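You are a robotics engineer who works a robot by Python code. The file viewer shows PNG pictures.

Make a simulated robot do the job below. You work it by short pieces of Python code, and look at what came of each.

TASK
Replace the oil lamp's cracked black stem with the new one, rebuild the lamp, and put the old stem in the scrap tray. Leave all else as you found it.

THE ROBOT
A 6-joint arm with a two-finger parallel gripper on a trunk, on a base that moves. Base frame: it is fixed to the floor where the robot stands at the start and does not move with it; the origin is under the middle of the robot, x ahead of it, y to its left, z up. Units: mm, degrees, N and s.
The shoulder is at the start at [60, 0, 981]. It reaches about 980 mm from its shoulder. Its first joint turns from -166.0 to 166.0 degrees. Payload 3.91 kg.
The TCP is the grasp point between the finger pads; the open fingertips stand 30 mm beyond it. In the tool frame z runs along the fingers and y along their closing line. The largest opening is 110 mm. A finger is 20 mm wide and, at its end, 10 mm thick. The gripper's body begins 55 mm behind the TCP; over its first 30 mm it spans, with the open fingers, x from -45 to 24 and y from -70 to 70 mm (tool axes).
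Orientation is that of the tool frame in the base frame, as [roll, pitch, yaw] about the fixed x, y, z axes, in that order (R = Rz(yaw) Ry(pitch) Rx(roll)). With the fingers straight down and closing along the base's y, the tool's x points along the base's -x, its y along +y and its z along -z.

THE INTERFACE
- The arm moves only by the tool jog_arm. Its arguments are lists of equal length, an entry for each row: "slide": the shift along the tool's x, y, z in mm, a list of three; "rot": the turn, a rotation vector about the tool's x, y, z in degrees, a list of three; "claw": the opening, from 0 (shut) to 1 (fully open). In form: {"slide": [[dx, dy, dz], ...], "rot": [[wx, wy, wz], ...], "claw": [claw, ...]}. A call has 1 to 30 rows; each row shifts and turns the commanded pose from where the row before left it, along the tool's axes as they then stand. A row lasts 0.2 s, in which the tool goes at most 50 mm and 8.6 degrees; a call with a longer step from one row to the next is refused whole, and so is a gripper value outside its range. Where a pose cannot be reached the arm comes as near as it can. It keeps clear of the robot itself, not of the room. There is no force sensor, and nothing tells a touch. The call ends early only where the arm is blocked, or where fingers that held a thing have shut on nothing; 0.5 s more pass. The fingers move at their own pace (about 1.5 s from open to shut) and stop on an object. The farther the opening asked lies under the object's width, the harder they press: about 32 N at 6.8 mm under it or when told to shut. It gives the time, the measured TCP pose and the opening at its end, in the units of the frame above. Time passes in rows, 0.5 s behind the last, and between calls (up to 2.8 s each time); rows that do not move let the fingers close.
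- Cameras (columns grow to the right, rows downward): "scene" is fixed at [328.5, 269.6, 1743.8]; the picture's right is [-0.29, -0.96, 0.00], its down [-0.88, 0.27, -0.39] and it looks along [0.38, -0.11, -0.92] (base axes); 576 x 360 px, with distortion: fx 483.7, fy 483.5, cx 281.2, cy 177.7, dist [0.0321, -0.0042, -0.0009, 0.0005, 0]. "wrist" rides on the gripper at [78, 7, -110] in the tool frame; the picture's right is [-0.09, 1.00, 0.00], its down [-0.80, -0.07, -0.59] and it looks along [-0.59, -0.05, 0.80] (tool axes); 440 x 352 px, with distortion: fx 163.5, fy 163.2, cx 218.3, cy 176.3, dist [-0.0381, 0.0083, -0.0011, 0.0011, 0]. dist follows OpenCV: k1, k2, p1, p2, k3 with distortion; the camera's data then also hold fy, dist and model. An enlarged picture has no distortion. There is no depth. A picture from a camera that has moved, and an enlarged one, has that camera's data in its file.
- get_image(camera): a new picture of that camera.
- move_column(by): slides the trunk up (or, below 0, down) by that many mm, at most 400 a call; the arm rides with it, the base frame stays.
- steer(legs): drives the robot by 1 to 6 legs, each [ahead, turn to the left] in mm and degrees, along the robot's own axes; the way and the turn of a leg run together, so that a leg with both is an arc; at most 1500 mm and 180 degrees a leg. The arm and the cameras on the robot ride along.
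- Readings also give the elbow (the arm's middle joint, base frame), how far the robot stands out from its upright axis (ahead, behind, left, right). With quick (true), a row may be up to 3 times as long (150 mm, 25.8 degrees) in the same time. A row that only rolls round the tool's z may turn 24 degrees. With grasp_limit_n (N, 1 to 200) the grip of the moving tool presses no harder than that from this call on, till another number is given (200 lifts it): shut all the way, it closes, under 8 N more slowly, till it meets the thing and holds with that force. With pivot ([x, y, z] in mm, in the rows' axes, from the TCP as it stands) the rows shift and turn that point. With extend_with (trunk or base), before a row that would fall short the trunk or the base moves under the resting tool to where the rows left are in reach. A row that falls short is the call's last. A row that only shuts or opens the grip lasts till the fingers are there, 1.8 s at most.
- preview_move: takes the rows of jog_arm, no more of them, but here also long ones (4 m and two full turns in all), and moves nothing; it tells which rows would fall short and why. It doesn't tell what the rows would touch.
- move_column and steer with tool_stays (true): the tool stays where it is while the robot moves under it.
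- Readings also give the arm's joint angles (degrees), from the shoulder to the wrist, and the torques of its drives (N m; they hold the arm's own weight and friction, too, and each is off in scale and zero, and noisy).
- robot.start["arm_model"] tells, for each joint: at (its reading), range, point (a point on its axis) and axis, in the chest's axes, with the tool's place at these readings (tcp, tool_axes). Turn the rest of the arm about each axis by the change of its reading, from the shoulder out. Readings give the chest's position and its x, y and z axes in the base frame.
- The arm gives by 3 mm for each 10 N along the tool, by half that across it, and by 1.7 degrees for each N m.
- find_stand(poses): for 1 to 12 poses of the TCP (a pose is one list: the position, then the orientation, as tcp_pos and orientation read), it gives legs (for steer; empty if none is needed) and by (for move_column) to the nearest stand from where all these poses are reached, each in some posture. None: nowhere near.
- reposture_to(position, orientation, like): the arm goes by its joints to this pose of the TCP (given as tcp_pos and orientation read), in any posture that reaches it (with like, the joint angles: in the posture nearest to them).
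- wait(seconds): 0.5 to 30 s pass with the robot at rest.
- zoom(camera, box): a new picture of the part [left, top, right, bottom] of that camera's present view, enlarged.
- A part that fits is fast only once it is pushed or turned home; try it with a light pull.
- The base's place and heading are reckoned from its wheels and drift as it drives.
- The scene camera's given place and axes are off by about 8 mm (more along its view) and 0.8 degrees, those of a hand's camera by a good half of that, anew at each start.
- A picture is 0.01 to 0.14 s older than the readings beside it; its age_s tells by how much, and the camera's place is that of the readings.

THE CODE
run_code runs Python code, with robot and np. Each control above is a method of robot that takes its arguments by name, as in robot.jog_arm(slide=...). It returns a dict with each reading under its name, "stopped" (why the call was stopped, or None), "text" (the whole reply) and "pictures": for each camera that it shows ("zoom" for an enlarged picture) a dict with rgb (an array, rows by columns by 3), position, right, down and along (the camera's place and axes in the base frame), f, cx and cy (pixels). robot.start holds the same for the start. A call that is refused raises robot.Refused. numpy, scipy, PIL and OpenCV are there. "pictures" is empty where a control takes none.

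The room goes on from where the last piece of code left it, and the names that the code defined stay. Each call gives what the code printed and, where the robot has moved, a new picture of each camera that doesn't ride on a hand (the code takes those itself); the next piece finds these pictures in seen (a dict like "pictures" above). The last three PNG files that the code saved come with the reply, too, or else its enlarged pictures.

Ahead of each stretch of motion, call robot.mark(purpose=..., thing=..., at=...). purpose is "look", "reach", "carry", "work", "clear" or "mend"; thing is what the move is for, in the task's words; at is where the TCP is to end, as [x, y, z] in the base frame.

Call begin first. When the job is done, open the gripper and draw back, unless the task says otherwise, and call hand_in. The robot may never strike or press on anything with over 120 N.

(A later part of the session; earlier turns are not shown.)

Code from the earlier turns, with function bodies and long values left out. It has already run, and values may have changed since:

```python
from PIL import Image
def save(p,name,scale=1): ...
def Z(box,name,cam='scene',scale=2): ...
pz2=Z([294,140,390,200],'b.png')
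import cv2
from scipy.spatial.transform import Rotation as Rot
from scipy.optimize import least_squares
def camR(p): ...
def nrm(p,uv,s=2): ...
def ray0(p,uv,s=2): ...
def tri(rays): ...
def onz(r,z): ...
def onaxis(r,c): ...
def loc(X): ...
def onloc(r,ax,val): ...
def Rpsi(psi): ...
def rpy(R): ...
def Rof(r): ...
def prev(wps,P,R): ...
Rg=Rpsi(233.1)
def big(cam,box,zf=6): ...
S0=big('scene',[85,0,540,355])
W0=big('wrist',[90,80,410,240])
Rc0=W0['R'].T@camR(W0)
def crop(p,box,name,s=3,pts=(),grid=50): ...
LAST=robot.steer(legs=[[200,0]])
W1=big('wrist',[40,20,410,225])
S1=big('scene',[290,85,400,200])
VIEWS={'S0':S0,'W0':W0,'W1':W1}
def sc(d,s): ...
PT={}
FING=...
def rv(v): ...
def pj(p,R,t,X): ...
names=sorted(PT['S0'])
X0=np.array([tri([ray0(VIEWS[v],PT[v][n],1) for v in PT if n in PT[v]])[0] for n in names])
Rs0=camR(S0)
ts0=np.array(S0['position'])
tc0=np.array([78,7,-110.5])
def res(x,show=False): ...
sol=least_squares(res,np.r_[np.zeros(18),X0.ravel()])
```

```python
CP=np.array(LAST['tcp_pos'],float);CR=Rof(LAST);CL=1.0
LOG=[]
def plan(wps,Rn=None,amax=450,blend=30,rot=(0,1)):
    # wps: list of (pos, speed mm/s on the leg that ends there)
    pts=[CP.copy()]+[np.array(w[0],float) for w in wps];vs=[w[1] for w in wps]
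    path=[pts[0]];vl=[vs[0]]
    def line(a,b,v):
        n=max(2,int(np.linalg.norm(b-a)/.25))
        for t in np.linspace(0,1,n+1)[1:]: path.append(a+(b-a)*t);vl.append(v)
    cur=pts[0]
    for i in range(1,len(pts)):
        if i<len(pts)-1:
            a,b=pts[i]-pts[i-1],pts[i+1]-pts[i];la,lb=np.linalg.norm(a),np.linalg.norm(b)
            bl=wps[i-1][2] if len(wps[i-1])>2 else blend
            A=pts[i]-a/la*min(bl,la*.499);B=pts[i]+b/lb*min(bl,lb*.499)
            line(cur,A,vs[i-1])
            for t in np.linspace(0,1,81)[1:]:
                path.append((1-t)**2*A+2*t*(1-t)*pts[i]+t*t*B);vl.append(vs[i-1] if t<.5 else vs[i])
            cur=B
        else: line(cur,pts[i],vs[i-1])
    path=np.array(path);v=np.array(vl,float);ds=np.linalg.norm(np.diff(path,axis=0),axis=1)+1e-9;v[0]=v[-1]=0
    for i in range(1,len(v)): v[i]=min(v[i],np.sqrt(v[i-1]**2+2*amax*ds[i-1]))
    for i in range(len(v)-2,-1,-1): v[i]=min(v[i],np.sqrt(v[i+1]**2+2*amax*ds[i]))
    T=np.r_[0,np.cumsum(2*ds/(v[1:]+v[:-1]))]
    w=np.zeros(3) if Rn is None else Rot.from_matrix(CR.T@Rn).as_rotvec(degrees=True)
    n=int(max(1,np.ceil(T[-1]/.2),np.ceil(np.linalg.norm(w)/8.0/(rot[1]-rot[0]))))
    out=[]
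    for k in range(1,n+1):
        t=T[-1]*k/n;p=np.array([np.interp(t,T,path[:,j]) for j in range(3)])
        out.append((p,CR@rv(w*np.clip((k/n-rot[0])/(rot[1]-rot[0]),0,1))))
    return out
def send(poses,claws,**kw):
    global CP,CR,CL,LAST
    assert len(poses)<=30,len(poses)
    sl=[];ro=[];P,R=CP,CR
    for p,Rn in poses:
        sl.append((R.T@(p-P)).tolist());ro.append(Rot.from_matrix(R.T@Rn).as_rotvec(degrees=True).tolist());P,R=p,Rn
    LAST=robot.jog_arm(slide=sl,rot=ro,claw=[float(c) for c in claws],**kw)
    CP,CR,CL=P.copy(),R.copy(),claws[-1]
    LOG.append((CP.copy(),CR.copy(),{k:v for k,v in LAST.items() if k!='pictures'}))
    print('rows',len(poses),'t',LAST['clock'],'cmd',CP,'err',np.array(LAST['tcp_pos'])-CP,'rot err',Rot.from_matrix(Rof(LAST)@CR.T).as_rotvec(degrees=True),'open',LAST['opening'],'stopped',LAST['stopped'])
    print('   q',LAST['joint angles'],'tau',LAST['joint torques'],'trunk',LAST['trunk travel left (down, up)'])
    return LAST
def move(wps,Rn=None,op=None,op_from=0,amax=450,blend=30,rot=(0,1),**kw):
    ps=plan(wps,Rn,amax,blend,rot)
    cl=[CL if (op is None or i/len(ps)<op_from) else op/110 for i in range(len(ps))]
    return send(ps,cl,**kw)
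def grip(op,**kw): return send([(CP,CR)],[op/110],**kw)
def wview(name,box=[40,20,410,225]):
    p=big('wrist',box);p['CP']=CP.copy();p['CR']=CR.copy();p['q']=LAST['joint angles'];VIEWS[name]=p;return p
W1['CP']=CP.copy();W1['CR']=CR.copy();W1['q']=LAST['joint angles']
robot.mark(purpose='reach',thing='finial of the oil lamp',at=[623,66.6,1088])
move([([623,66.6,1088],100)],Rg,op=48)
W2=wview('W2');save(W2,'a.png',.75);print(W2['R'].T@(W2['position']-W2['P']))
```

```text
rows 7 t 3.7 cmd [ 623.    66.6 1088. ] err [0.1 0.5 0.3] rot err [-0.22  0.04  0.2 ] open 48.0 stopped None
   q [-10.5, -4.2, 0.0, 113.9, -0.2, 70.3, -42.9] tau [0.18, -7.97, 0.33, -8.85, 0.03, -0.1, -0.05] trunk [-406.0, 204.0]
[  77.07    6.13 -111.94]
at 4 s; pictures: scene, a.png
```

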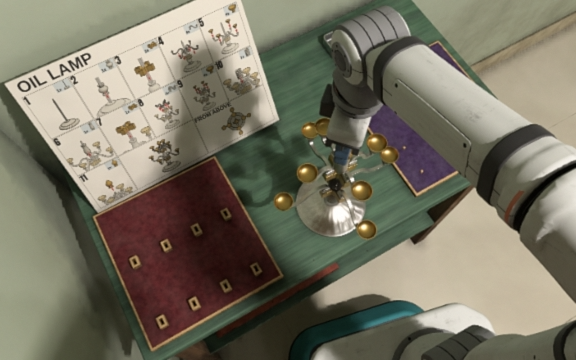

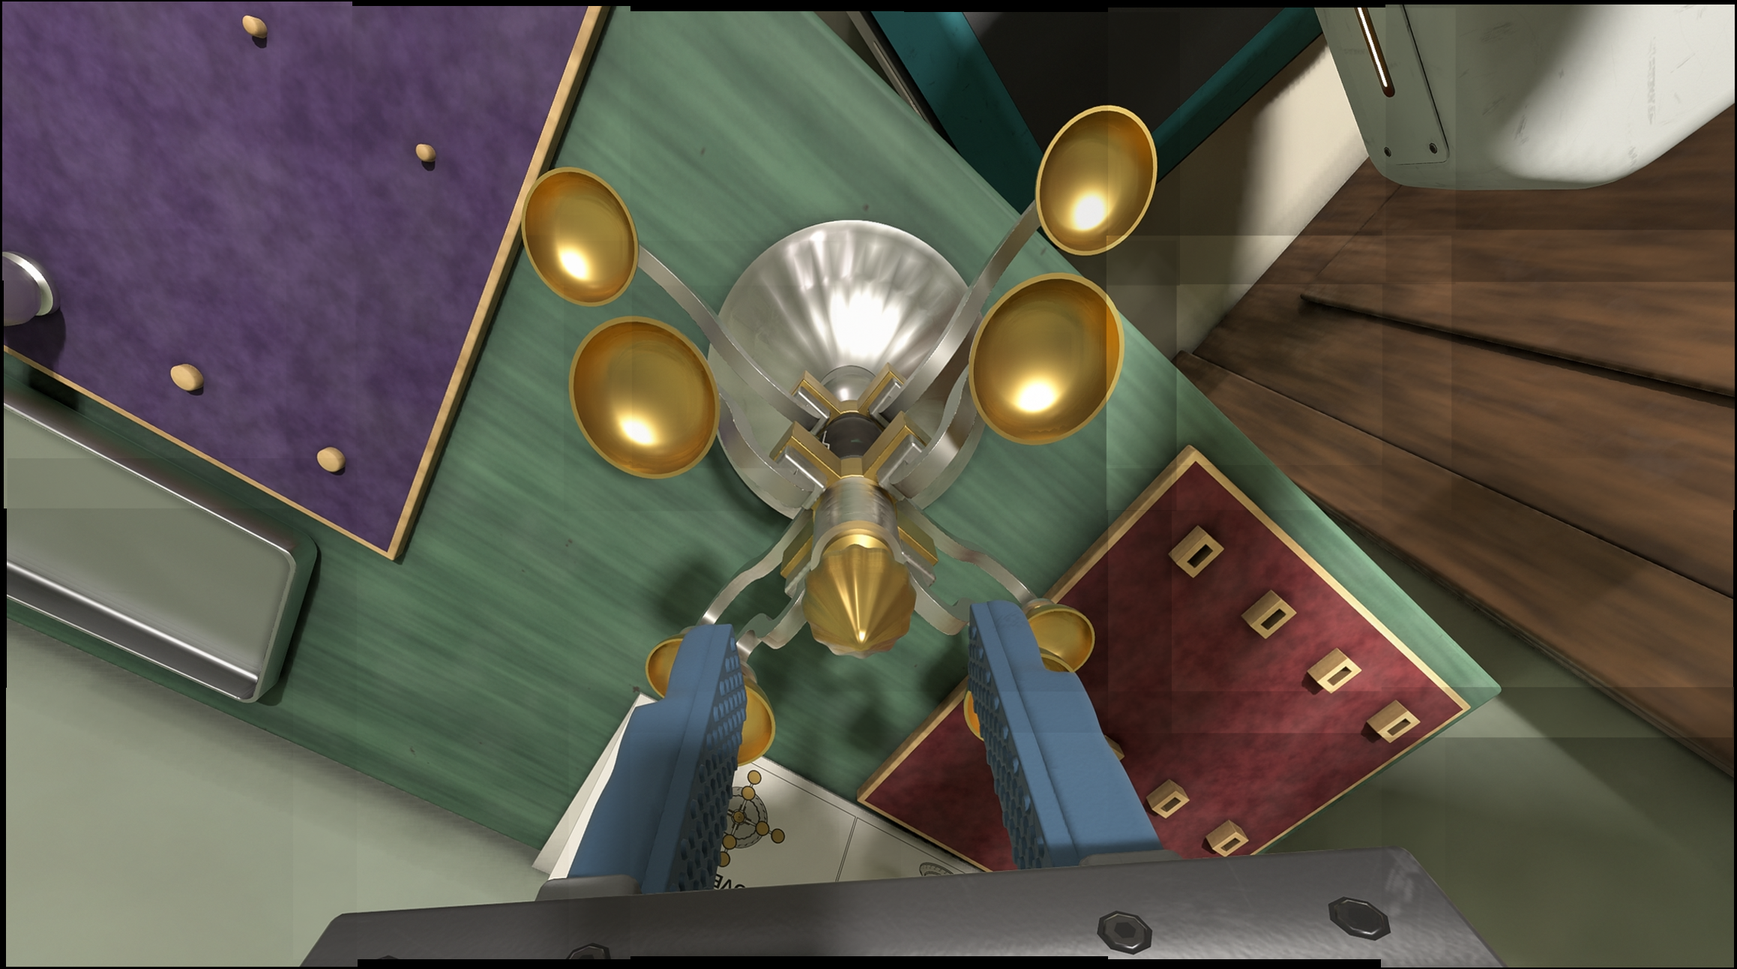

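```python
from scipy.ndimage import map_coordinates,gaussian_filter1d
PT['W2']=sc(dict(tip=(862,643),p5=(423,152),p6=(251,24),b1=(329,460),b2=(183,378),pc4=(389,552),rc1=(1195,463),rc2=(1458,708),rc4=(871,799),s1=(1202,557),s2=(1274,619),s3=(1340,676),s4=(1400,727),s7=(1173,805),s8=(1231,843)),.75)
def prof(p,uv,nv,rng=6):
    s=np.arange(-rng,rng+.01,.25)
    U=uv[:,None,0]+nv[:,None,0]*s;V=uv[:,None,1]+nv[:,None,1]*s
    return s,np.stack([map_coordinates(p['rgb'][...,c],[V,U],order=1,output=np.float32) for c in range(3)],-1)
def isgold(c): return (c[...,0]>1.1*c[...,1])&(c[...,1]>1.35*c[...,2])&(c[...,0]>45)
def isblue(c): return (c[...,2]>1.25*c[...,0])&(c[...,2]>1.0*c[...,1])&(c[...,1]>1.1*c[...,0])
def detect(p,cam,X,Xout,Xt,kind,rng=6):
    uv=pj(p,*cam,X);tg=pj(p,*cam,Xt)-uv;nv=np.c_[tg[:,1],-tg[:,0]];nv/=np.linalg.norm(nv,axis=1)[:,None]
    nv*=np.sign(((pj(p,*cam,Xout)-uv)*nv).sum(1))[:,None]
    h,w=p['rgb'].shape[:2];ok=(uv[:,0]>20)&(uv[:,0]<w-20)&(uv[:,1]>20)&(uv[:,1]<h-20)&(((X-cam[1])@cam[0])[:,2]>10)
    s,c=prof(p,uv,nv,rng+3)
    f={'gold':c[...,0]-c[...,2],'felt':-c[...,1],'blue':c[...,2]-c[...,0]}[kind]
    g=-gaussian_filter1d(f,2.5,axis=1,order=1)*4;g[:,:12]=0;g[:,-12:]=0
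    i=np.clip(g.argmax(1),12,len(s)-13);a=np.arange(len(i));ci,co=c[a,i-8],c[a,i+10]
    if kind=='gold': ok&=isgold(ci)&~isgold(co)&(g[a,i]>8)&(co.sum(1)>20)
    if kind=='felt': ok&=(ci[:,0]>1.1*ci[:,1])&(ci[:,2]>.9*ci[:,1])&(co[:,1]>1.2*co[:,2])&(g[a,i]>8)
    if kind=='blue': ok&=isblue(ci)&~isblue(co)&(g[a,i]>4)
    return ok,uv+nv*s[i][:,None],nv
def circ(c,r,th): return np.c_[c[0]+r*np.cos(th),c[1]+r*np.sin(th),np.full(len(th),c[2])]
TH=np.linspace(0,2*np.pi,48,endpoint=False)
tt=np.linspace(-.97,.97,40);on=np.ones(40)
RE=np.r_[np.c_[tt,on],np.c_[tt,-on],np.c_[on,tt],np.c_[-on,tt]];RET=RE+.003*np.r_[np.tile([1,0],(80,1)),np.tile([0,1],(80,1))]
def rect(m,z,E):
    a=np.radians(m[2]);u=E[:,0]*m[3]/2;v=E[:,1]*m[4]/2
    return np.c_[m[0]+u*np.cos(a)-v*np.sin(a),m[1]+u*np.sin(a)+v*np.cos(a),np.full(len(E),z)]
Xs=dict(zip(names,sol.x[18:].reshape(-1,3)));Xs['LF']=np.array([730,81.6,927.7])
BOW=['LN','LL','LR','LF','UN','UL','UR','UF']
PAR={'sc':sol.x[:6].copy(),'wc':sol.x[6:12].copy(),'dW0':sol.x[12:18].copy(),'dW1':np.zeros(6),'dW2':np.zeros(6),'rb':np.array([17.5]),'zm':np.array([799.3]),
 'pm':np.array([759,-207.3,12.4,287,267.]),'rm':np.array([622.5,371.4,12.4,287,267.]),'zs':np.array([812.8]),'zp':np.array([806.5]),'fing':np.array([9.6,30.])}
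for n in Xs:
    if n[:2] in('pc','rc'): continue
    PAR[n]=Xs[n][:2].copy() if n[0] in 'spb' else Xs[n].copy()
def lm(Q,n): return np.r_[Q[n],Q['zs']] if n[0]=='s' else np.r_[Q[n],Q['zp']] if n[0] in 'pb' else Q[n]
def toolpose(Q,v):
    p=VIEWS[v];d=Q.get('d'+v,np.zeros(6));return rv(d[:3])@p['R'],p['P']+d[3:]
def mount(Q): return rv(Q['wc'][:3])@Rc0,tc0+Q['wc'][3:]
def camof(Q,v):
    if v[0]=='S': return rv(Q['sc'][:3])@Rs0,ts0+Q['sc'][3:]
    R,P=toolpose(Q,v);Rc,tc=mount(Q);return R@Rc,P+R@tc
EDG={};VB={v:list(BOW) for v in VIEWS}
def edges(v,rng=6):
    p=VIEWS[v];cam=camof(PAR,v);E=[]
    for b in VB.get(v,[]):
        r=PAR['rb'][0];ok,uv,nv=detect(p,cam,circ(PAR[b],r,TH),circ(PAR[b],r+.5,TH),circ(PAR[b],r,TH+.01),'gold',rng)
        if ok.sum()>8:E.append((b,TH[ok],uv[ok],nv[ok]))
    for m in ['pm','rm']:
        z=PAR['zm'][0];ok,uv,nv=detect(p,cam,rect(PAR[m],z,RE),rect(PAR[m],z,RE*1.01),rect(PAR[m],z,RET),'felt',rng)
        if ok.sum()>4:E.append((m,RE[ok],uv[ok],nv[ok]))
    EDG[v]=E
FOB=[('W0',f[0],np.sign(f[1][0]),np.sign(f[1][1])) for f in FING]
def resid(Q,views,show=False):
    out=[Q['sc']/[.8,.8,.8,8,8,14],Q['wc']/[.5,.5,.5,4,4,6],(Q['fing']-[9.7,29.8])/[.5,.3]]
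    for v in views:
        p=VIEWS[v];cam=camof(Q,v)
        if v=='W0': out.append(Q['dW0']/[.1,.1,.5,4,4,.5])
        elif v[0]=='W': out.append(Q['d'+v]/[.1,.1,.1,.4,.4,.4])
        ns=[n for n in PT.get(v,{}) if n in Q and not(n in BOW and v in EDG)]
        if ns:
            e=pj(p,*cam,np.array([lm(Q,n) for n in ns]))-np.array([PT[v][n] for n in ns]);e=e.ravel()/1.5;out.append(e/(1+e**2/4)**.25)
            if show: print(v,'pts',round(1.5*np.sqrt((e**2).mean()),2),end=' ')
        for n,par,uv,nv in EDG.get(v,[]):
            X=rect(Q[n],Q['zm'][0],par) if n in('pm','rm') else circ(Q[n],Q['rb'][0],par)
            e=((pj(p,*cam,X)-uv)*nv).sum(1);out.append(e/(1+(e/.7)**2)**.35)
            if show: print(n,len(e),round(float(np.median(np.abs(e))),2),end='; ')
        if show: print()
    Rc,tc=mount(Q)
    for v,uv,sx,sy in FOB:
        e=pj(VIEWS[v],Rc,tc,np.array([sx*Q['fing'][0],sy*VIEWS[v]['open']/2,Q['fing'][1]]))[0]-uv;out.append(e/1.)
        if show: print(e,end=' ')
    return np.concatenate(out)
def solve(views,keys=None,show=False):
    keys=keys or list(PAR);sz=np.cumsum([len(PAR[k]) for k in keys])[:-1]
    def un(x): return {**PAR,**dict(zip(keys,np.split(x,sz)))}
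    s=least_squares(lambda x:resid(un(x),views),np.concatenate([PAR[k] for k in keys]),x_scale='jac',max_nfev=30)
    PAR.update(un(s.x))
    if show: resid(PAR,views,True)
    return s
ALL=['S0','W0','W1','W2']
solve(ALL)
for rng in [7,3]:
    for v in ALL: edges(v,rng)
    solve(ALL,show=rng==3)
print()
for k,v in PAR.items(): print(k,v)
```

```text
S0 pts 0.65 
W0 pts 0.53 
W1 pts 1.01 
W2 pts 0.92 
[ 0.39 -0.14] [0.03 0.26] [-0.31  0.13] [0.04 0.07] 
sc [  0.63   0.17  -0.1    6.46 -21.   -25.03]
wc [-0.09 -0.04  0.1   0.75 -3.16  4.71]
dW0 [ 0.05 -0.   -0.19  1.6   1.15 -0.1 ]
dW1 [-0.03 -0.02  0.01 -0.43  0.37  0.28]
dW2 [-0.04  0.   -0.    0.4  -0.33 -0.2 ]
rb [-3.81e+11]
zm [8.58e+11]
pm [-5.70e+11 -5.52e+11  1.01e+11 -4.46e+11 -8.74e+10]
rm [ 3.40e+11 -1.68e+11  4.46e+11  3.96e+11  1.11e+12]
zs [828.79]
zp [821.29]
fing [ 9.54 29.78]
LL [-4.66e+11  2.66e+11 -1.87e+10]
LN [2.89e+11 2.16e+11 5.92e+11]
LR [-7.09e+11 -1.57e+11  6.01e+11]
UF [-9.44e+10  1.42e+11  3.93e+11]
UL [5.27e+11 1.09e+11 1.43e+12]
UN [ 3.20e+11  3.67e+11 -1.73e+11]
UR [-2.73e+11 -1.43e+11 -4.00e+10]
b1 [831.17 -83.43]
b2 [ 845.08 -145.67]
p1 [ 627.71 -127.43]
p2 [ 641.15 -189.03]
p3 [ 654.65 -249.69]
p4 [ 668.19 -311.36]
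p5 [ 687.21 -114.29]
p6 [ 700.59 -175.62]
p7 [ 714.14 -236.56]
p8 [ 727.59 -297.72]
s1 [534.22 245.19]
s2 [520.52 306.65]
s3 [507.02 368.49]
s4 [493.37 429.89]
s5 [653.64 271.56]
s6 [640.39 333.63]
s7 [626.92 395.32]
s8 [613.71 456.98]
tip [ 620.96   66.05 1057.63]
LF [-4.92e+10 -1.88e+11  1.28e+11]
at 4 s; pictures: none, as the robot has not moved
```

```python
PAR={'sc':sol.x[:6].copy(),'wc':sol.x[6:12].copy(),'dW0':sol.x[12:18].copy(),'dW1':np.zeros(6),'dW2':np.zeros(6),'rb':np.array([17.5]),'zm':np.array([799.3]),
 'pm':np.array([759,-207.3,12.4,287,267.]),'rm':np.array([622.5,371.4,12.4,287,267.]),'zs':np.array([812.8]),'zp':np.array([806.5]),'fing':np.array([9.6,30.])}
for n in Xs:
    if n[:2] in('pc','rc'): continue
    PAR[n]=Xs[n][:2].copy() if n[0] in 'spb' else Xs[n].copy()
def solve(views,keys=None,show=False):
    keys=keys or list(PAR);sz=np.cumsum([len(PAR[k]) for k in keys])[:-1];x0=np.concatenate([PAR[k] for k in keys])
    def un(x): return {**PAR,**dict(zip(keys,np.split(x+x0,sz)))}
    s=least_squares(lambda x:np.r_[resid(un(x),views),x/100],np.zeros(len(x0)),max_nfev=30)
    PAR.update(un(s.x))
    if show: resid(PAR,views,True);print()
    return s
solve(ALL,['dW2'])
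for rng in [7,4,2.5]:
    for v in ALL: edges(v,rng)
    solve(ALL,show=rng<3)
for k,v in PAR.items(): print(k,v)
```

```text
S0 pts 0.92 LN 46 0.27; LL 48 0.49; LR 34 0.52; LF 32 0.47; UN 44 0.51; UL 48 0.37; UR 34 0.51; UF 34 0.25; pm 119 0.04; rm 53 0.03; 
W0 pts 0.87 LN 46 0.51; LL 28 0.75; LR 33 0.53; UN 10 0.81; pm 52 0.01; rm 48 0.02; 
W1 pts 1.72 LN 25 0.24; LL 33 0.74; LR 36 0.51; LF 17 0.49; UN 38 0.13; UL 34 0.41; UR 35 0.49; UF 41 0.42; pm 130 0.01; rm 15 0.01; 
W2 pts 0.95 LN 42 0.47; LL 19 0.29; LR 38 0.23; LF 18 0.22; UN 44 0.49; UR 48 0.49; UF 16 0.51; pm 63 0.03; rm 38 0.02; 
[ 0.35 -0.09] [0.05 0.25] [-0.47  0.13] [0.   0.14] 
sc [  0.19  -0.07  -0.23   3.88 -13.86 -29.63]
wc [ 0.   -0.    0.15  0.67 -2.84  4.65]
dW0 [ 0.06  0.01 -0.16  1.73  1.01 -0.4 ]
dW1 [-0.03 -0.    0.03 -0.21  0.61  0.11]
dW2 [-0.02 -0.01 -0.02  0.19 -0.59  0.17]
rb [16.74]
zm [815.78]
pm [ 751.34 -198.06   12.45  277.61  258.13]
rm [620.2  360.56  12.38 277.52 257.87]
zs [828.64]
zp [820.22]
fing [ 9.54 29.78]
LL [606.97 169.71 937.32]
LN [518.2   51.9  937.66]
LR [636.3  -36.74 936.96]
UF [ 683.41   75.31 1018.1 ]
UL [ 612.86  128.51 1018.04]
UN [ 559.6    57.79 1018.41]
UR [ 630.2     4.71 1018.59]
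b1 [832.14 -84.56]
b2 [ 846.18 -147.13]
p1 [ 628.05 -128.15]
p2 [ 641.51 -190.02]
p3 [ 655.09 -251.03]
p4 [ 668.73 -313.04]
p5 [ 687.61 -115.26]
p6 [ 701.04 -176.97]
p7 [ 714.81 -237.99]
p8 [ 728.37 -299.58]
s1 [534.33 244.94]
s2 [520.72 306.22]
s3 [507.28 367.85]
s4 [493.65 428.97]
s5 [653.61 271.12]
s6 [640.31 332.97]
s7 [626.89 394.46]
s8 [613.63 455.67]
tip [ 621.66   67.01 1055.05]
LF [724.83  81.21 937.59]
at 4 s; pictures: none, as the robot has not moved
```

```python
S2=big('scene',[295,120,391,180]);VIEWS['S1']=S1;VIEWS['S2']=S2
for S,v,nm in [(S1,'W1','a.png'),(S2,'W2','b.png'),(S0,'W0','c.png')]:
    R,P=toolpose(PAR,v);o=VIEWS[v]['open']/2
    X=np.array([P+R@np.array([sx*9.54,sy*o,29.8]) for sx in(1,-1) for sy in (1,-1)])
    uv=pj(S,*camof(PAR,'S0'),X);print(uv);c=uv[0].astype(int);print(c-80)
    crop(S,[c[0]-80,c[1]-80,c[0]+60,c[1]+40],nm,7,uv)
```

```text
[[232.82 374.24]
 [651.8  257.34]
 [207.32 308.07]
 [622.6  193.44]]
[152 294]
[[312.57 241.82]
 [366.03  81.14]
 [239.28 218.96]
 [294.28  59.39]]
[232 161]
[[1755.77 1653.65]
 [2217.05 1508.54]
 [1723.98 1571.18]
 [2180.8  1429.21]]
[1675 1573]
at 4 s; pictures: a.png, b.png, c.png
```

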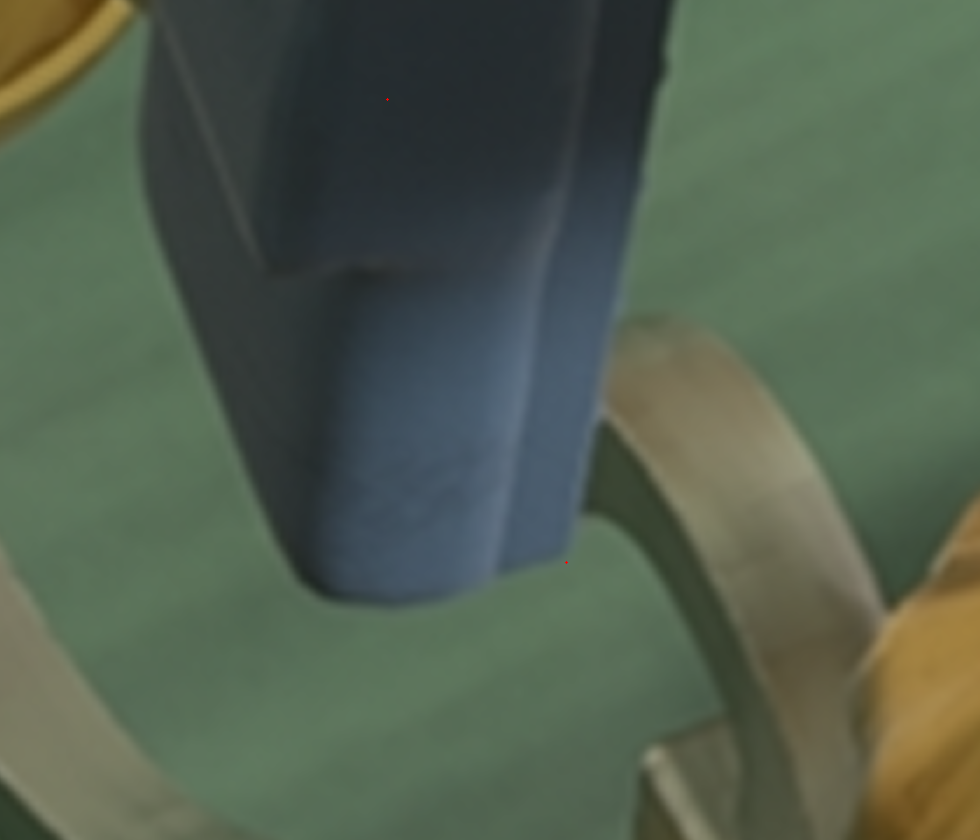

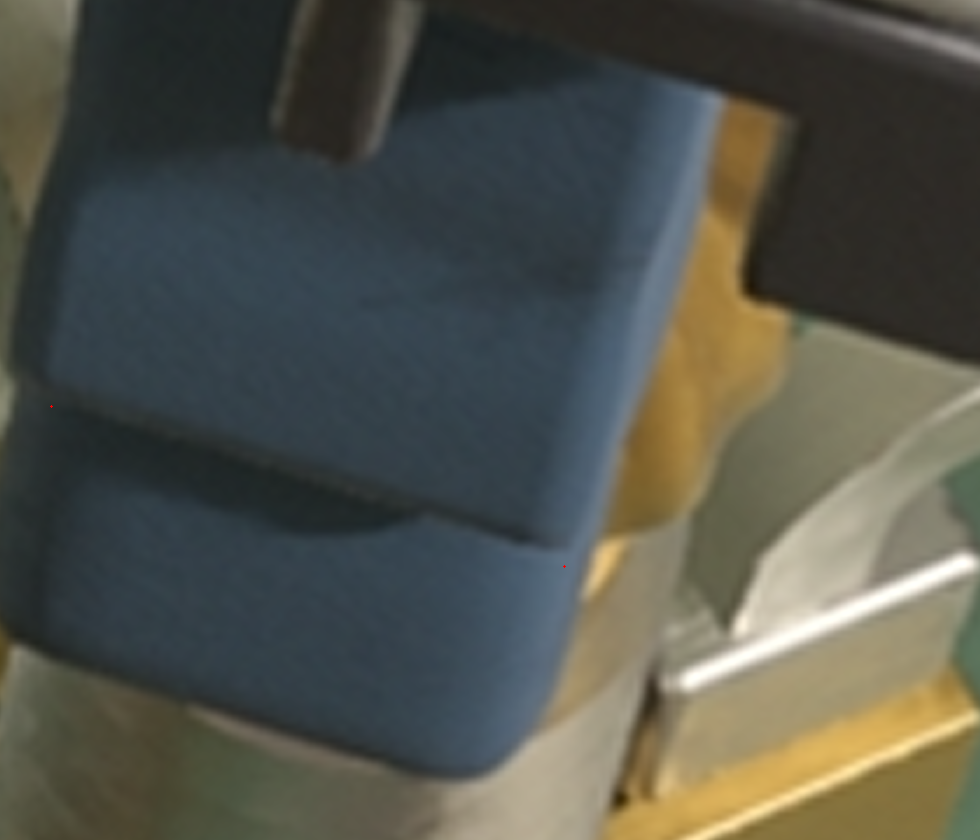

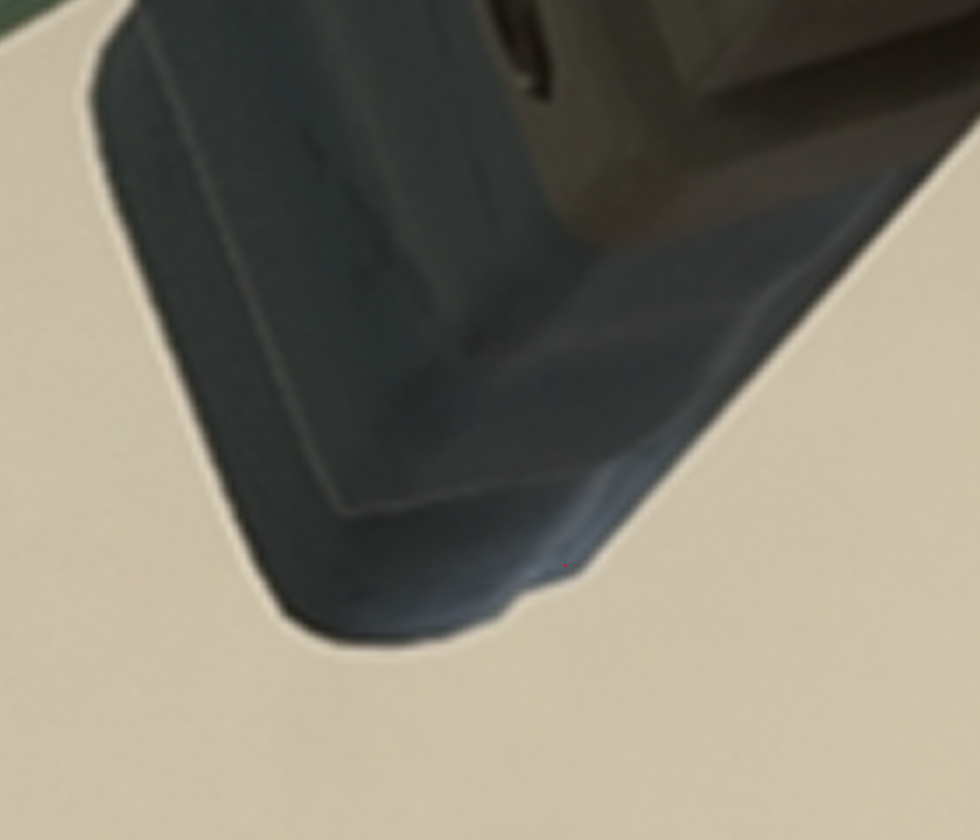

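```python
SF=[('S1','W1',(152+567/7,294+556/7)),('S0','W0',(1675+580/7,1573+576/7))]
resid0=resid
def resid(Q,views,show=False):
    out=[resid0(Q,views,show)]
    for s,v,uv in SF:
        R,P=toolpose(Q,v);e=pj(VIEWS[s],*camof(Q,s),P+R@np.array([Q['fing'][0],VIEWS[v]['open']/2,Q['fing'][1]]))[0]-uv;out.append(e/.8)
        if show: print('SF',e,end=' ')
    return np.concatenate(out)
solve(ALL,show=True)
for k in ['sc','wc','dW1','dW2','zm','rb','tip']+BOW: print(k,PAR[k])
def camp(p):
    for k,v in VIEWS.items():
        if v is p: return camof(PAR,k)
    assert p.get('cam','scene')=='scene'
    return camof(PAR,'S0')
def ray(p,uv,s=1):
    R,t=camp(p);d=R@nrm(p,uv,s);return t,d/np.linalg.norm(d)
def proj(p,X): return pj(p,*camp(p),np.array(X,float))
def depth(p,X):
    R,t=camp(p);return (X-t)@R[:,2]
def tier(t):
    B=np.array([PAR[t+k] for k in 'FLNR']);c=B.mean(0);a=(np.degrees(np.arctan2(B[:,1]-c[1],B[:,0]-c[0]))-[0,90,180,270]+180)%360-180
    print(t,c,a,a.mean(),np.linalg.norm(B[:,:2]-c[:2],axis=1),B[:,2]);return c,a.mean()
tier('L');C,yw=tier('U');C=C[:2];yaw0=np.radians(yw)
for n,uv,w in [('tip',(622,72),0),('finial wide',(600,152),200),('finial foot',(579,222),136),('sleeve top',(578,222),180),('sleeve bot',(553,328),172),('black wide',(502,522),172)]:
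    X=onaxis(ray(pz2,uv,2),C);print(n,X,w/2/pz2['f']*depth(pz2,X))
for z in [978,980,982]:
    print(z,[loc(onz(ray(pz2,uv,2),z))[:2] for uv in [(343,400),(384,440),(501,395),(752,278),(611,524),(668,495),(552,408),(419,182)]])
for z in [958,960,962]:
    print(z,[loc(onz(ray(pz2,uv,2),z))[:2] for uv in [(381,494),(494,447),(739,333),(597,571),(540,458),(408,237)]])
for z in [897,900,903]:
    print(z,[loc(onz(ray(pz2,uv,2),z))[:2] for uv in [(344,650),(452,604),(491,617)]])
ax=np.array([[C[0],C[1],z] for z in range(960,1061,10)])
crop(W2,[1000,540,1280,890],'a.png',3,proj(W2,ax));crop(W1,[1090,470,1400,810],'b.png',3,proj(W1,ax))
Z([100,150,135,195],'c.png')
```

```text
S0 pts 0.93 LN 46 0.31; LL 48 0.49; LR 34 0.53; LF 32 0.47; UN 44 0.51; UL 48 0.37; UR 34 0.52; UF 34 0.28; pm 119 0.04; rm 53 0.05; 
W0 pts 0.88 LN 46 0.37; LL 28 0.69; LR 33 0.54; UN 10 1.13; pm 52 0.04; rm 48 0.1; 
W1 pts 1.72 LN 25 0.26; LL 33 0.68; LR 36 0.49; LF 17 0.47; UN 38 0.14; UL 34 0.42; UR 35 0.47; UF 41 0.37; pm 130 0.03; rm 15 0.01; 
W2 pts 0.95 LN 42 0.48; LL 19 0.25; LR 38 0.23; LF 18 0.23; UN 44 0.49; UR 48 0.48; UF 16 0.53; pm 63 0.03; rm 38 0.01; 
[ 0.35 -0.08] [0.03 0.26] [-0.35  0.21] [0.11 0.2 ] SF [0.68 0.45] SF [-0.43 -0.37] 
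sc [  0.17  -0.05  -0.22   3.46 -13.12 -28.3 ]
wc [ 0.   -0.    0.14  0.65 -2.85  4.68]
dW1 [-0.04  0.02  0.03 -0.23  0.68  0.15]
dW2 [-0.03  0.01 -0.02  0.22 -0.65  0.15]
zm [814.74]
rb [16.79]
tip [ 621.82   67.1  1054.62]
LN [518.04  51.93 936.9 ]
LL [607.03 170.06 936.52]
LR [636.48 -36.96 936.17]
LF [725.2   81.33 936.85]
UN [ 559.58   57.86 1017.9 ]
UL [ 612.97  128.75 1017.53]
UR [ 630.38    4.63 1018.06]
UF [ 683.71   75.43 1017.55]
L [621.69  66.59 936.61] [8.1  8.06 8.05 8.13] 8.086640776280511 [104.55 104.5  104.68 104.6 ] [936.85 936.52 936.9  936.17]
U [ 621.66   66.67 1017.76] [8.04 7.97 8.08 8.  ] 8.020500296624455 [62.67 62.69 62.7  62.65] [1017.55 1017.53 1017.9  1018.06]
tip [ 621.47   66.38 1058.19] 0.0
finial wide [ 621.53   66.47 1035.01] 26.171663402382517
finial foot [ 621.71   66.74 1013.46] 18.263909671326083
sleeve top [ 621.78   66.85 1013.39] 24.17540373024902
sleeve bot [621.57  66.53 979.07] 24.039101182942886
black wide [621.56  66.51 907.95] 25.985712880495587
978 [array([ 3.03, 31.13]), array([-4.8 , 28.75]), array([-5.69, 10.89]), array([ -4.85, -29.33]), array([-29.38,   6.23]), array([-28.92,  -2.94]), array([-10.47,   5.4 ]), array([28.42,  6.05])]
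980 [array([ 2.32, 31.67]), array([-5.49, 29.29]), array([-6.38, 11.48]), array([ -5.55, -28.63]), array([-30.01,   6.83]), array([-29.55,  -2.31]), array([-11.15,   6.01]), array([27.64,  6.65])]
982 [array([ 1.6, 32.2]), array([-6.18, 29.83]), array([-7.07, 12.07]), array([ -6.24, -27.93]), array([-30.63,   7.44]), array([-30.17,  -1.68]), array([-11.83,   6.61]), array([26.85,  7.26])]
958 [array([-5.1 , 27.55]), array([-5.52,  9.67]), array([ -4.77, -30.44]), array([-28.61,   5.39]), array([-9.83,  4.54]), array([29.09,  5.53])]
960 [array([-5.78, 28.08]), array([-6.2 , 10.25]), array([ -5.45, -29.76]), array([-29.22,   5.97]), array([-10.49,   5.13]), array([28.32,  6.12])]
962 [array([-6.45, 28.61]), array([-6.87, 10.82]), array([ -6.12, -29.08]), array([-29.83,   6.56]), array([-11.15,   5.72]), array([27.56,  6.71])]
897 [array([-4.96, 28.22]), array([-5.3 ,  9.93]), array([-9.72,  5.55])]
900 [array([-5.9 , 28.95]), array([-6.24, 10.73]), array([-10.64,   6.37])]
903 [array([-6.83, 29.68]), array([-7.17, 11.53]), array([-11.56,   7.19])]
at 4 s; pictures: a.png, b.png, c.png
```

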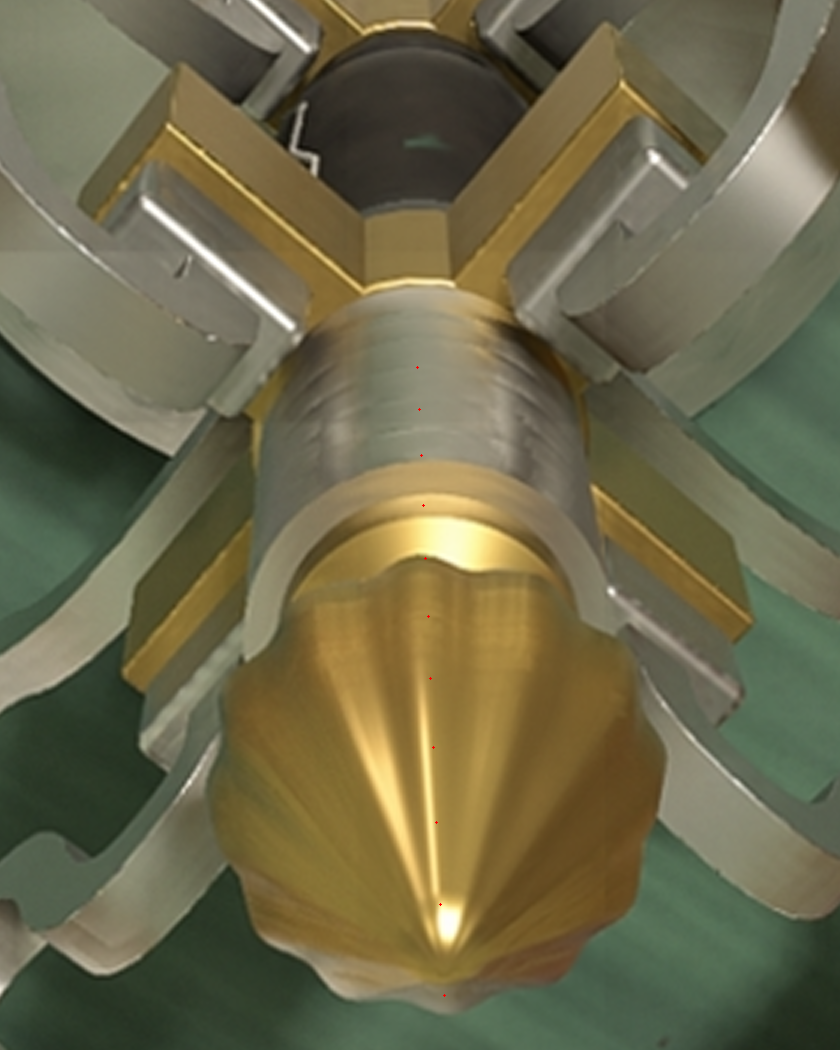

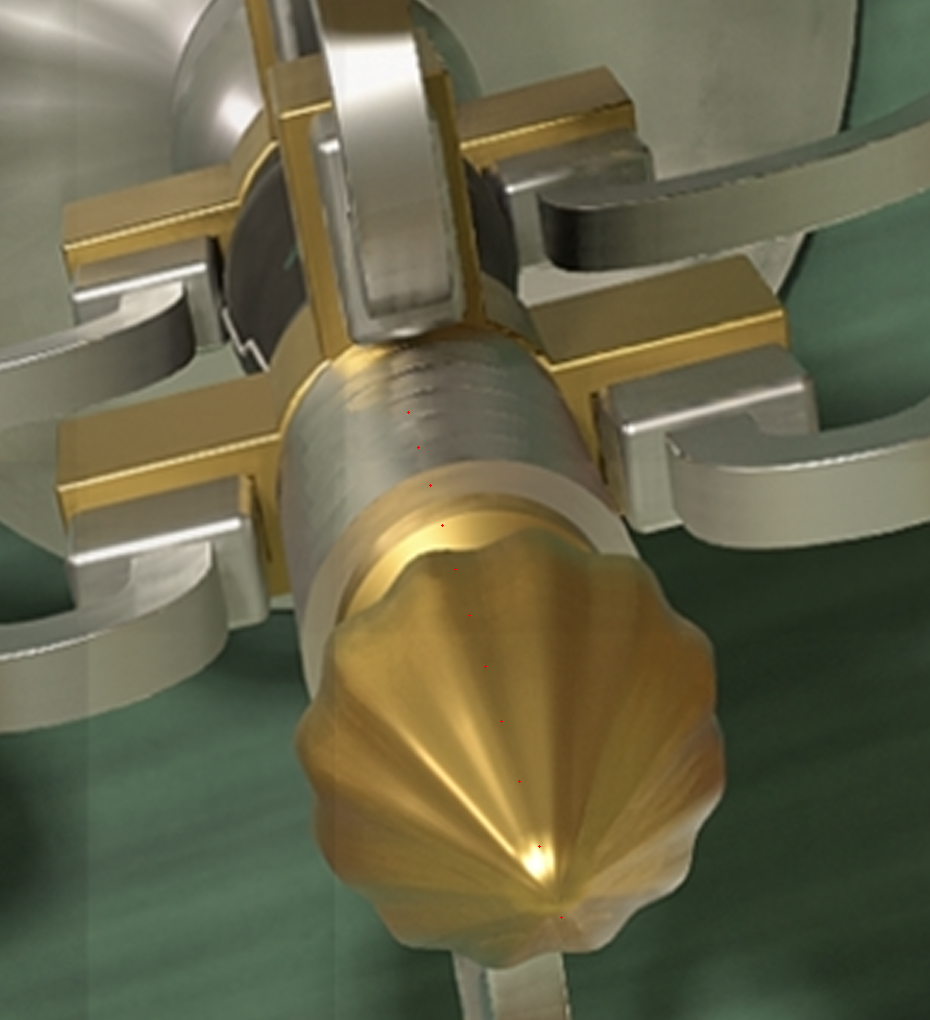

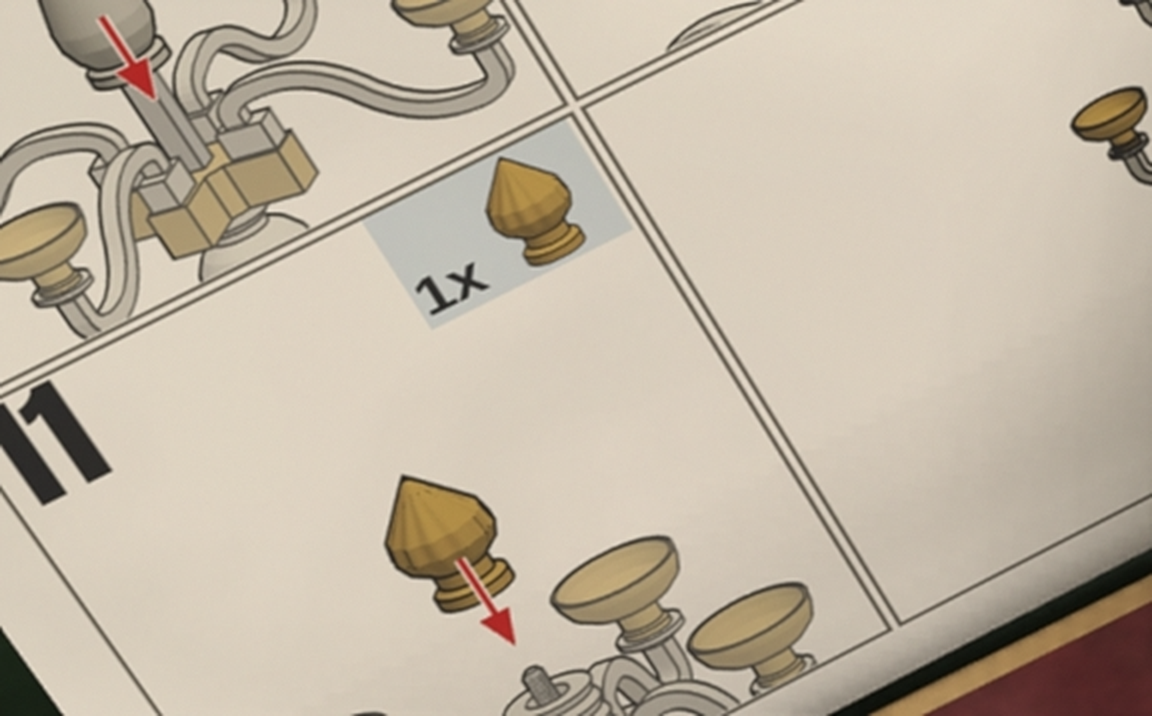

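```python
def locate(v,bows=None,show=True):
    PAR['d'+v]=np.zeros(6);VB[v]=list(BOW if bows is None else bows)
    for rng in [7,3]:
        edges(v,rng);solve([v],['d'+v])
    R,P=toolpose(PAR,v)
    print(v,'d',PAR['d'+v],'P',P,'P-cmd',P-VIEWS[v]['CP'],'rot vs Rg',Rot.from_matrix(R@Rg.T).as_rotvec(degrees=True),[(e[0],len(e[1])) for e in EDG[v]])
    return R,P
def intool(v,X):
    R,P=toolpose(PAR,v);return R.T@(np.array(X,float)-P)
print(intool('W2',[C[0],C[1],1035]))
robot.mark(purpose='reach',thing='finial of the oil lamp',at=[621.5,66.6,1050])
move([([621.5,66.6,1050],80)],Rpsi(232.9))
W3=wview('W3');locate('W3');print(intool('W3',[C[0],C[1],1035]))
crop(W3,[900,560,1400,1060],'a.png',2,proj(W3,ax))
```

```text
[ 0.6   1.56 53.45]
rows 4 t 4.8 cmd [ 621.5   66.6 1050. ] err [-0.2  0.1  1.1] rot err [-0.22  0.04  0.3 ] open 48.0 stopped None
   q [-10.6, -2.8, 0.0, 118.6, -0.2, 64.3, -42.6] tau [-0.12, -7.72, 0.52, -8.45, -0.07, -0.1, -0.11] trunk [-406.0, 204.0]
W3 d [-0.02  0.02 -0.03  0.47  0.34 -0.14] P [ 621.77   67.04 1050.96] P-cmd [0.27 0.44 0.96] rot vs Rg [-0.24  0.06  0.07] [('LN', 42), ('LL', 16), ('LR', 43), ('LF', 14), ('UN', 48), ('UL', 11), ('UR', 47), ('UF', 13), ('pm', 53), ('rm', 39)]
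[ 0.31 -0.11 15.97]
at 5 s; pictures: scene, a.png
```

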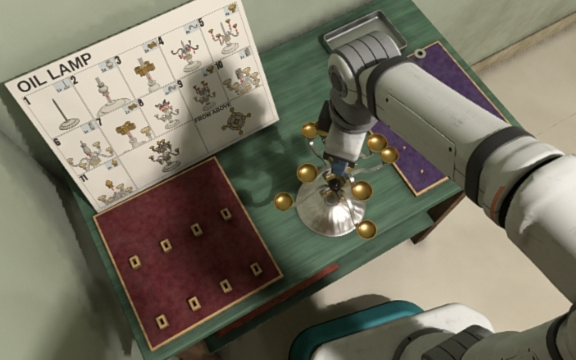

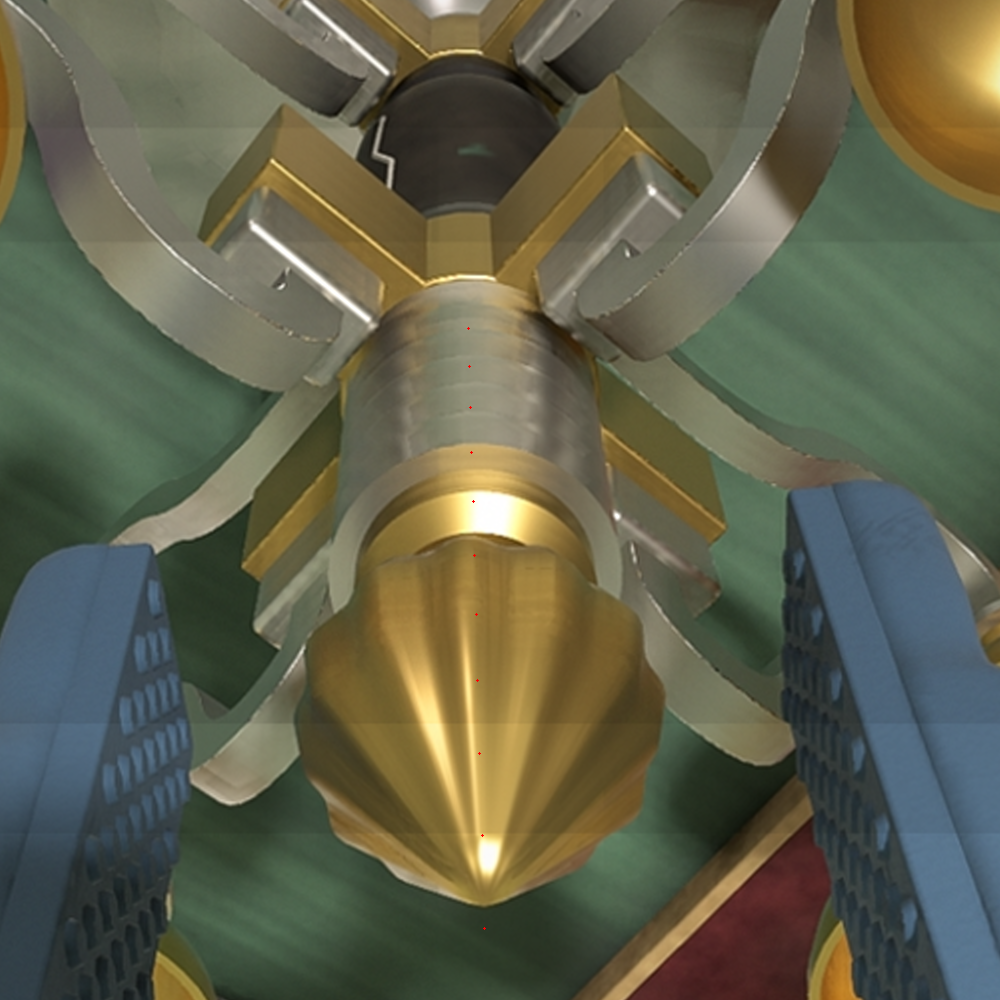

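```python
robot.mark(purpose='work',thing='finial of the oil lamp',at=[621.5,66.6,1074])
grip(0,grasp_limit_n=25)
W4=wview('W4');locate('W4');print(intool('W4',[C[0],C[1],1035]))
move([([621.5,66.6,1074],30)])
W5=wview('W5');locate('W5');print(intool('W5',[C[0],C[1],1035]))
crop(W4,[900,560,1400,1060],'a.png',2,proj(W4,ax));crop(W5,[900,560,1400,1060],'b.png',2,proj(W5,ax))
```

```text
rows 1 t 6.4 cmd [ 621.5   66.6 1050. ] err [0.  0.2 0.6] rot err [-0.3  0.1 -0.2] open 26.4 stopped None
   q [-10.7, -2.7, 0.0, 118.6, -0.2, 64.2, -42.1] tau [-0.13, -9.26, 0.34, -9.5, -0.02, -0.04, -0.09] trunk [-406.0, 204.0]
W4 d [ 0.07 -0.02 -0.02  0.48  0.29  0.06] P [ 621.98   67.09 1050.66] P-cmd [0.48 0.49 0.66] rot vs Rg [-0.22  0.08 -0.42] [('LN', 42), ('LL', 25), ('LR', 43), ('LF', 22), ('UN', 48), ('UL', 9), ('UR', 47), ('UF', 15), ('pm', 54), ('rm', 36)]
[ 0.47  0.02 15.66]
rows 5 t 8.4 cmd [ 621.5   66.6 1074. ] err [0.9 1.9 6.9] rot err [ 0.02 -0.64 -0.3 ] open 9.6 stopped None
   q [-10.6, -4.4, 0.0, 115.3, 0.0, 68.5, -42.3] tau [-0.2, -3.82, 0.53, -3.51, 0.3, 0.21, -0.08] trunk [-406.0, 204.0]
W5 d [-0.07  0.17  0.04 -0.41 -1.09 -0.23] P [ 621.99   67.41 1080.67] P-cmd [0.49 0.81 6.67] rot vs Rg [-0.05 -0.47 -0.47] [('LN', 45), ('LL', 24), ('LR', 41), ('LF', 22), ('UN', 43), ('UL', 20), ('UR', 48), ('UF', 22), ('pm', 62), ('rm', 38)]
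[ 0.98  0.13 45.67]
at 8 s; pictures: scene, a.png, b.png
```

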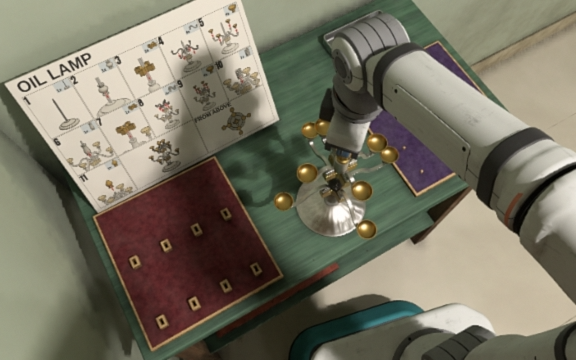

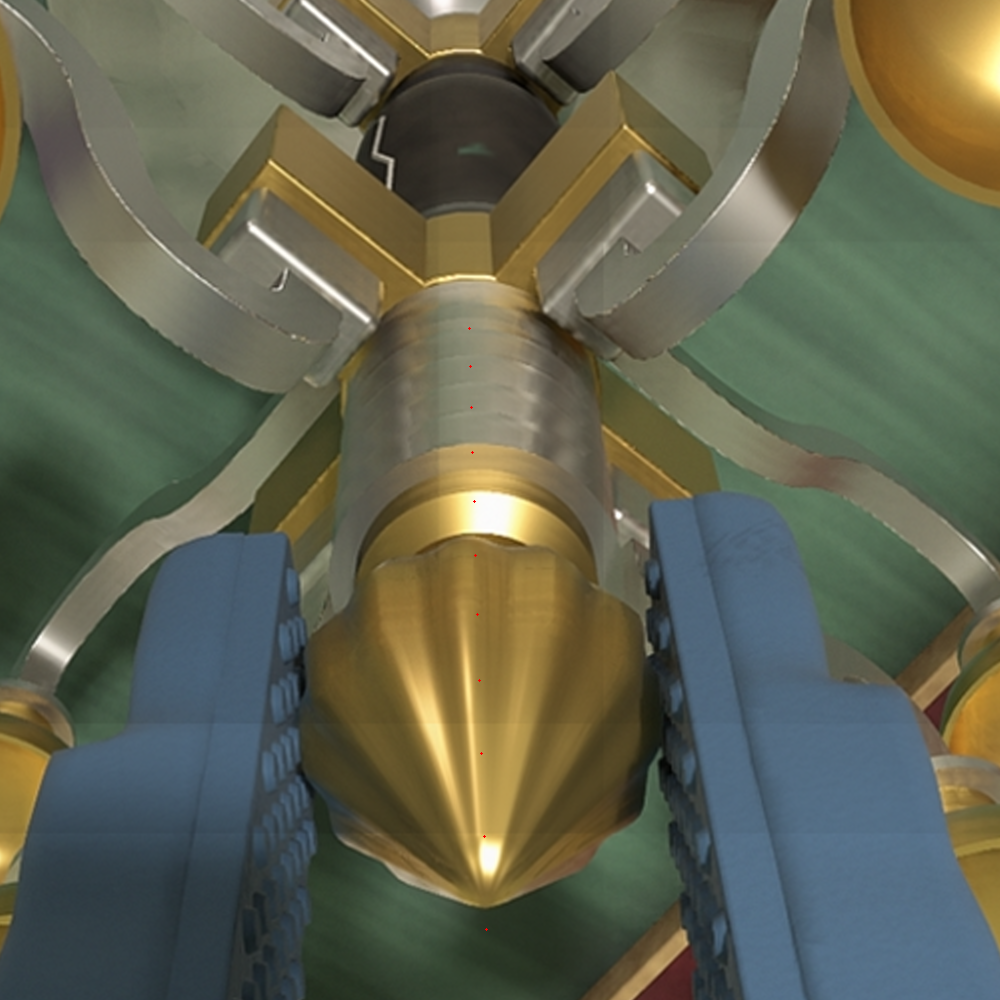

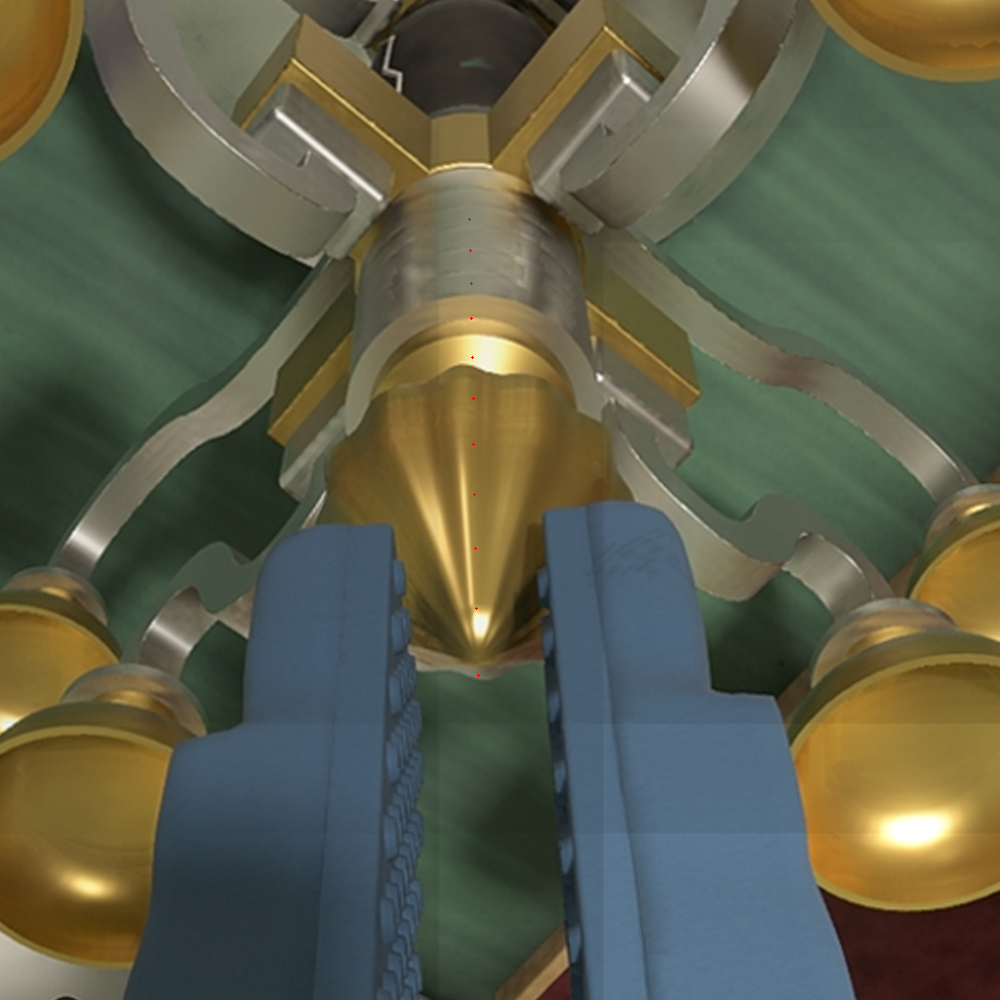

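```python
B1=big('scene',[40,85,136,205]);print(B1['rgb'].shape);save(B1,'a.png',1.5)
crop(B1,[380,560,560,720],'b.png',6);crop(B1,[40,30,260,380],'c.png',3)
```

```text
(717, 578, 3)
at 8 s; pictures: a.png, b.png, c.png
```

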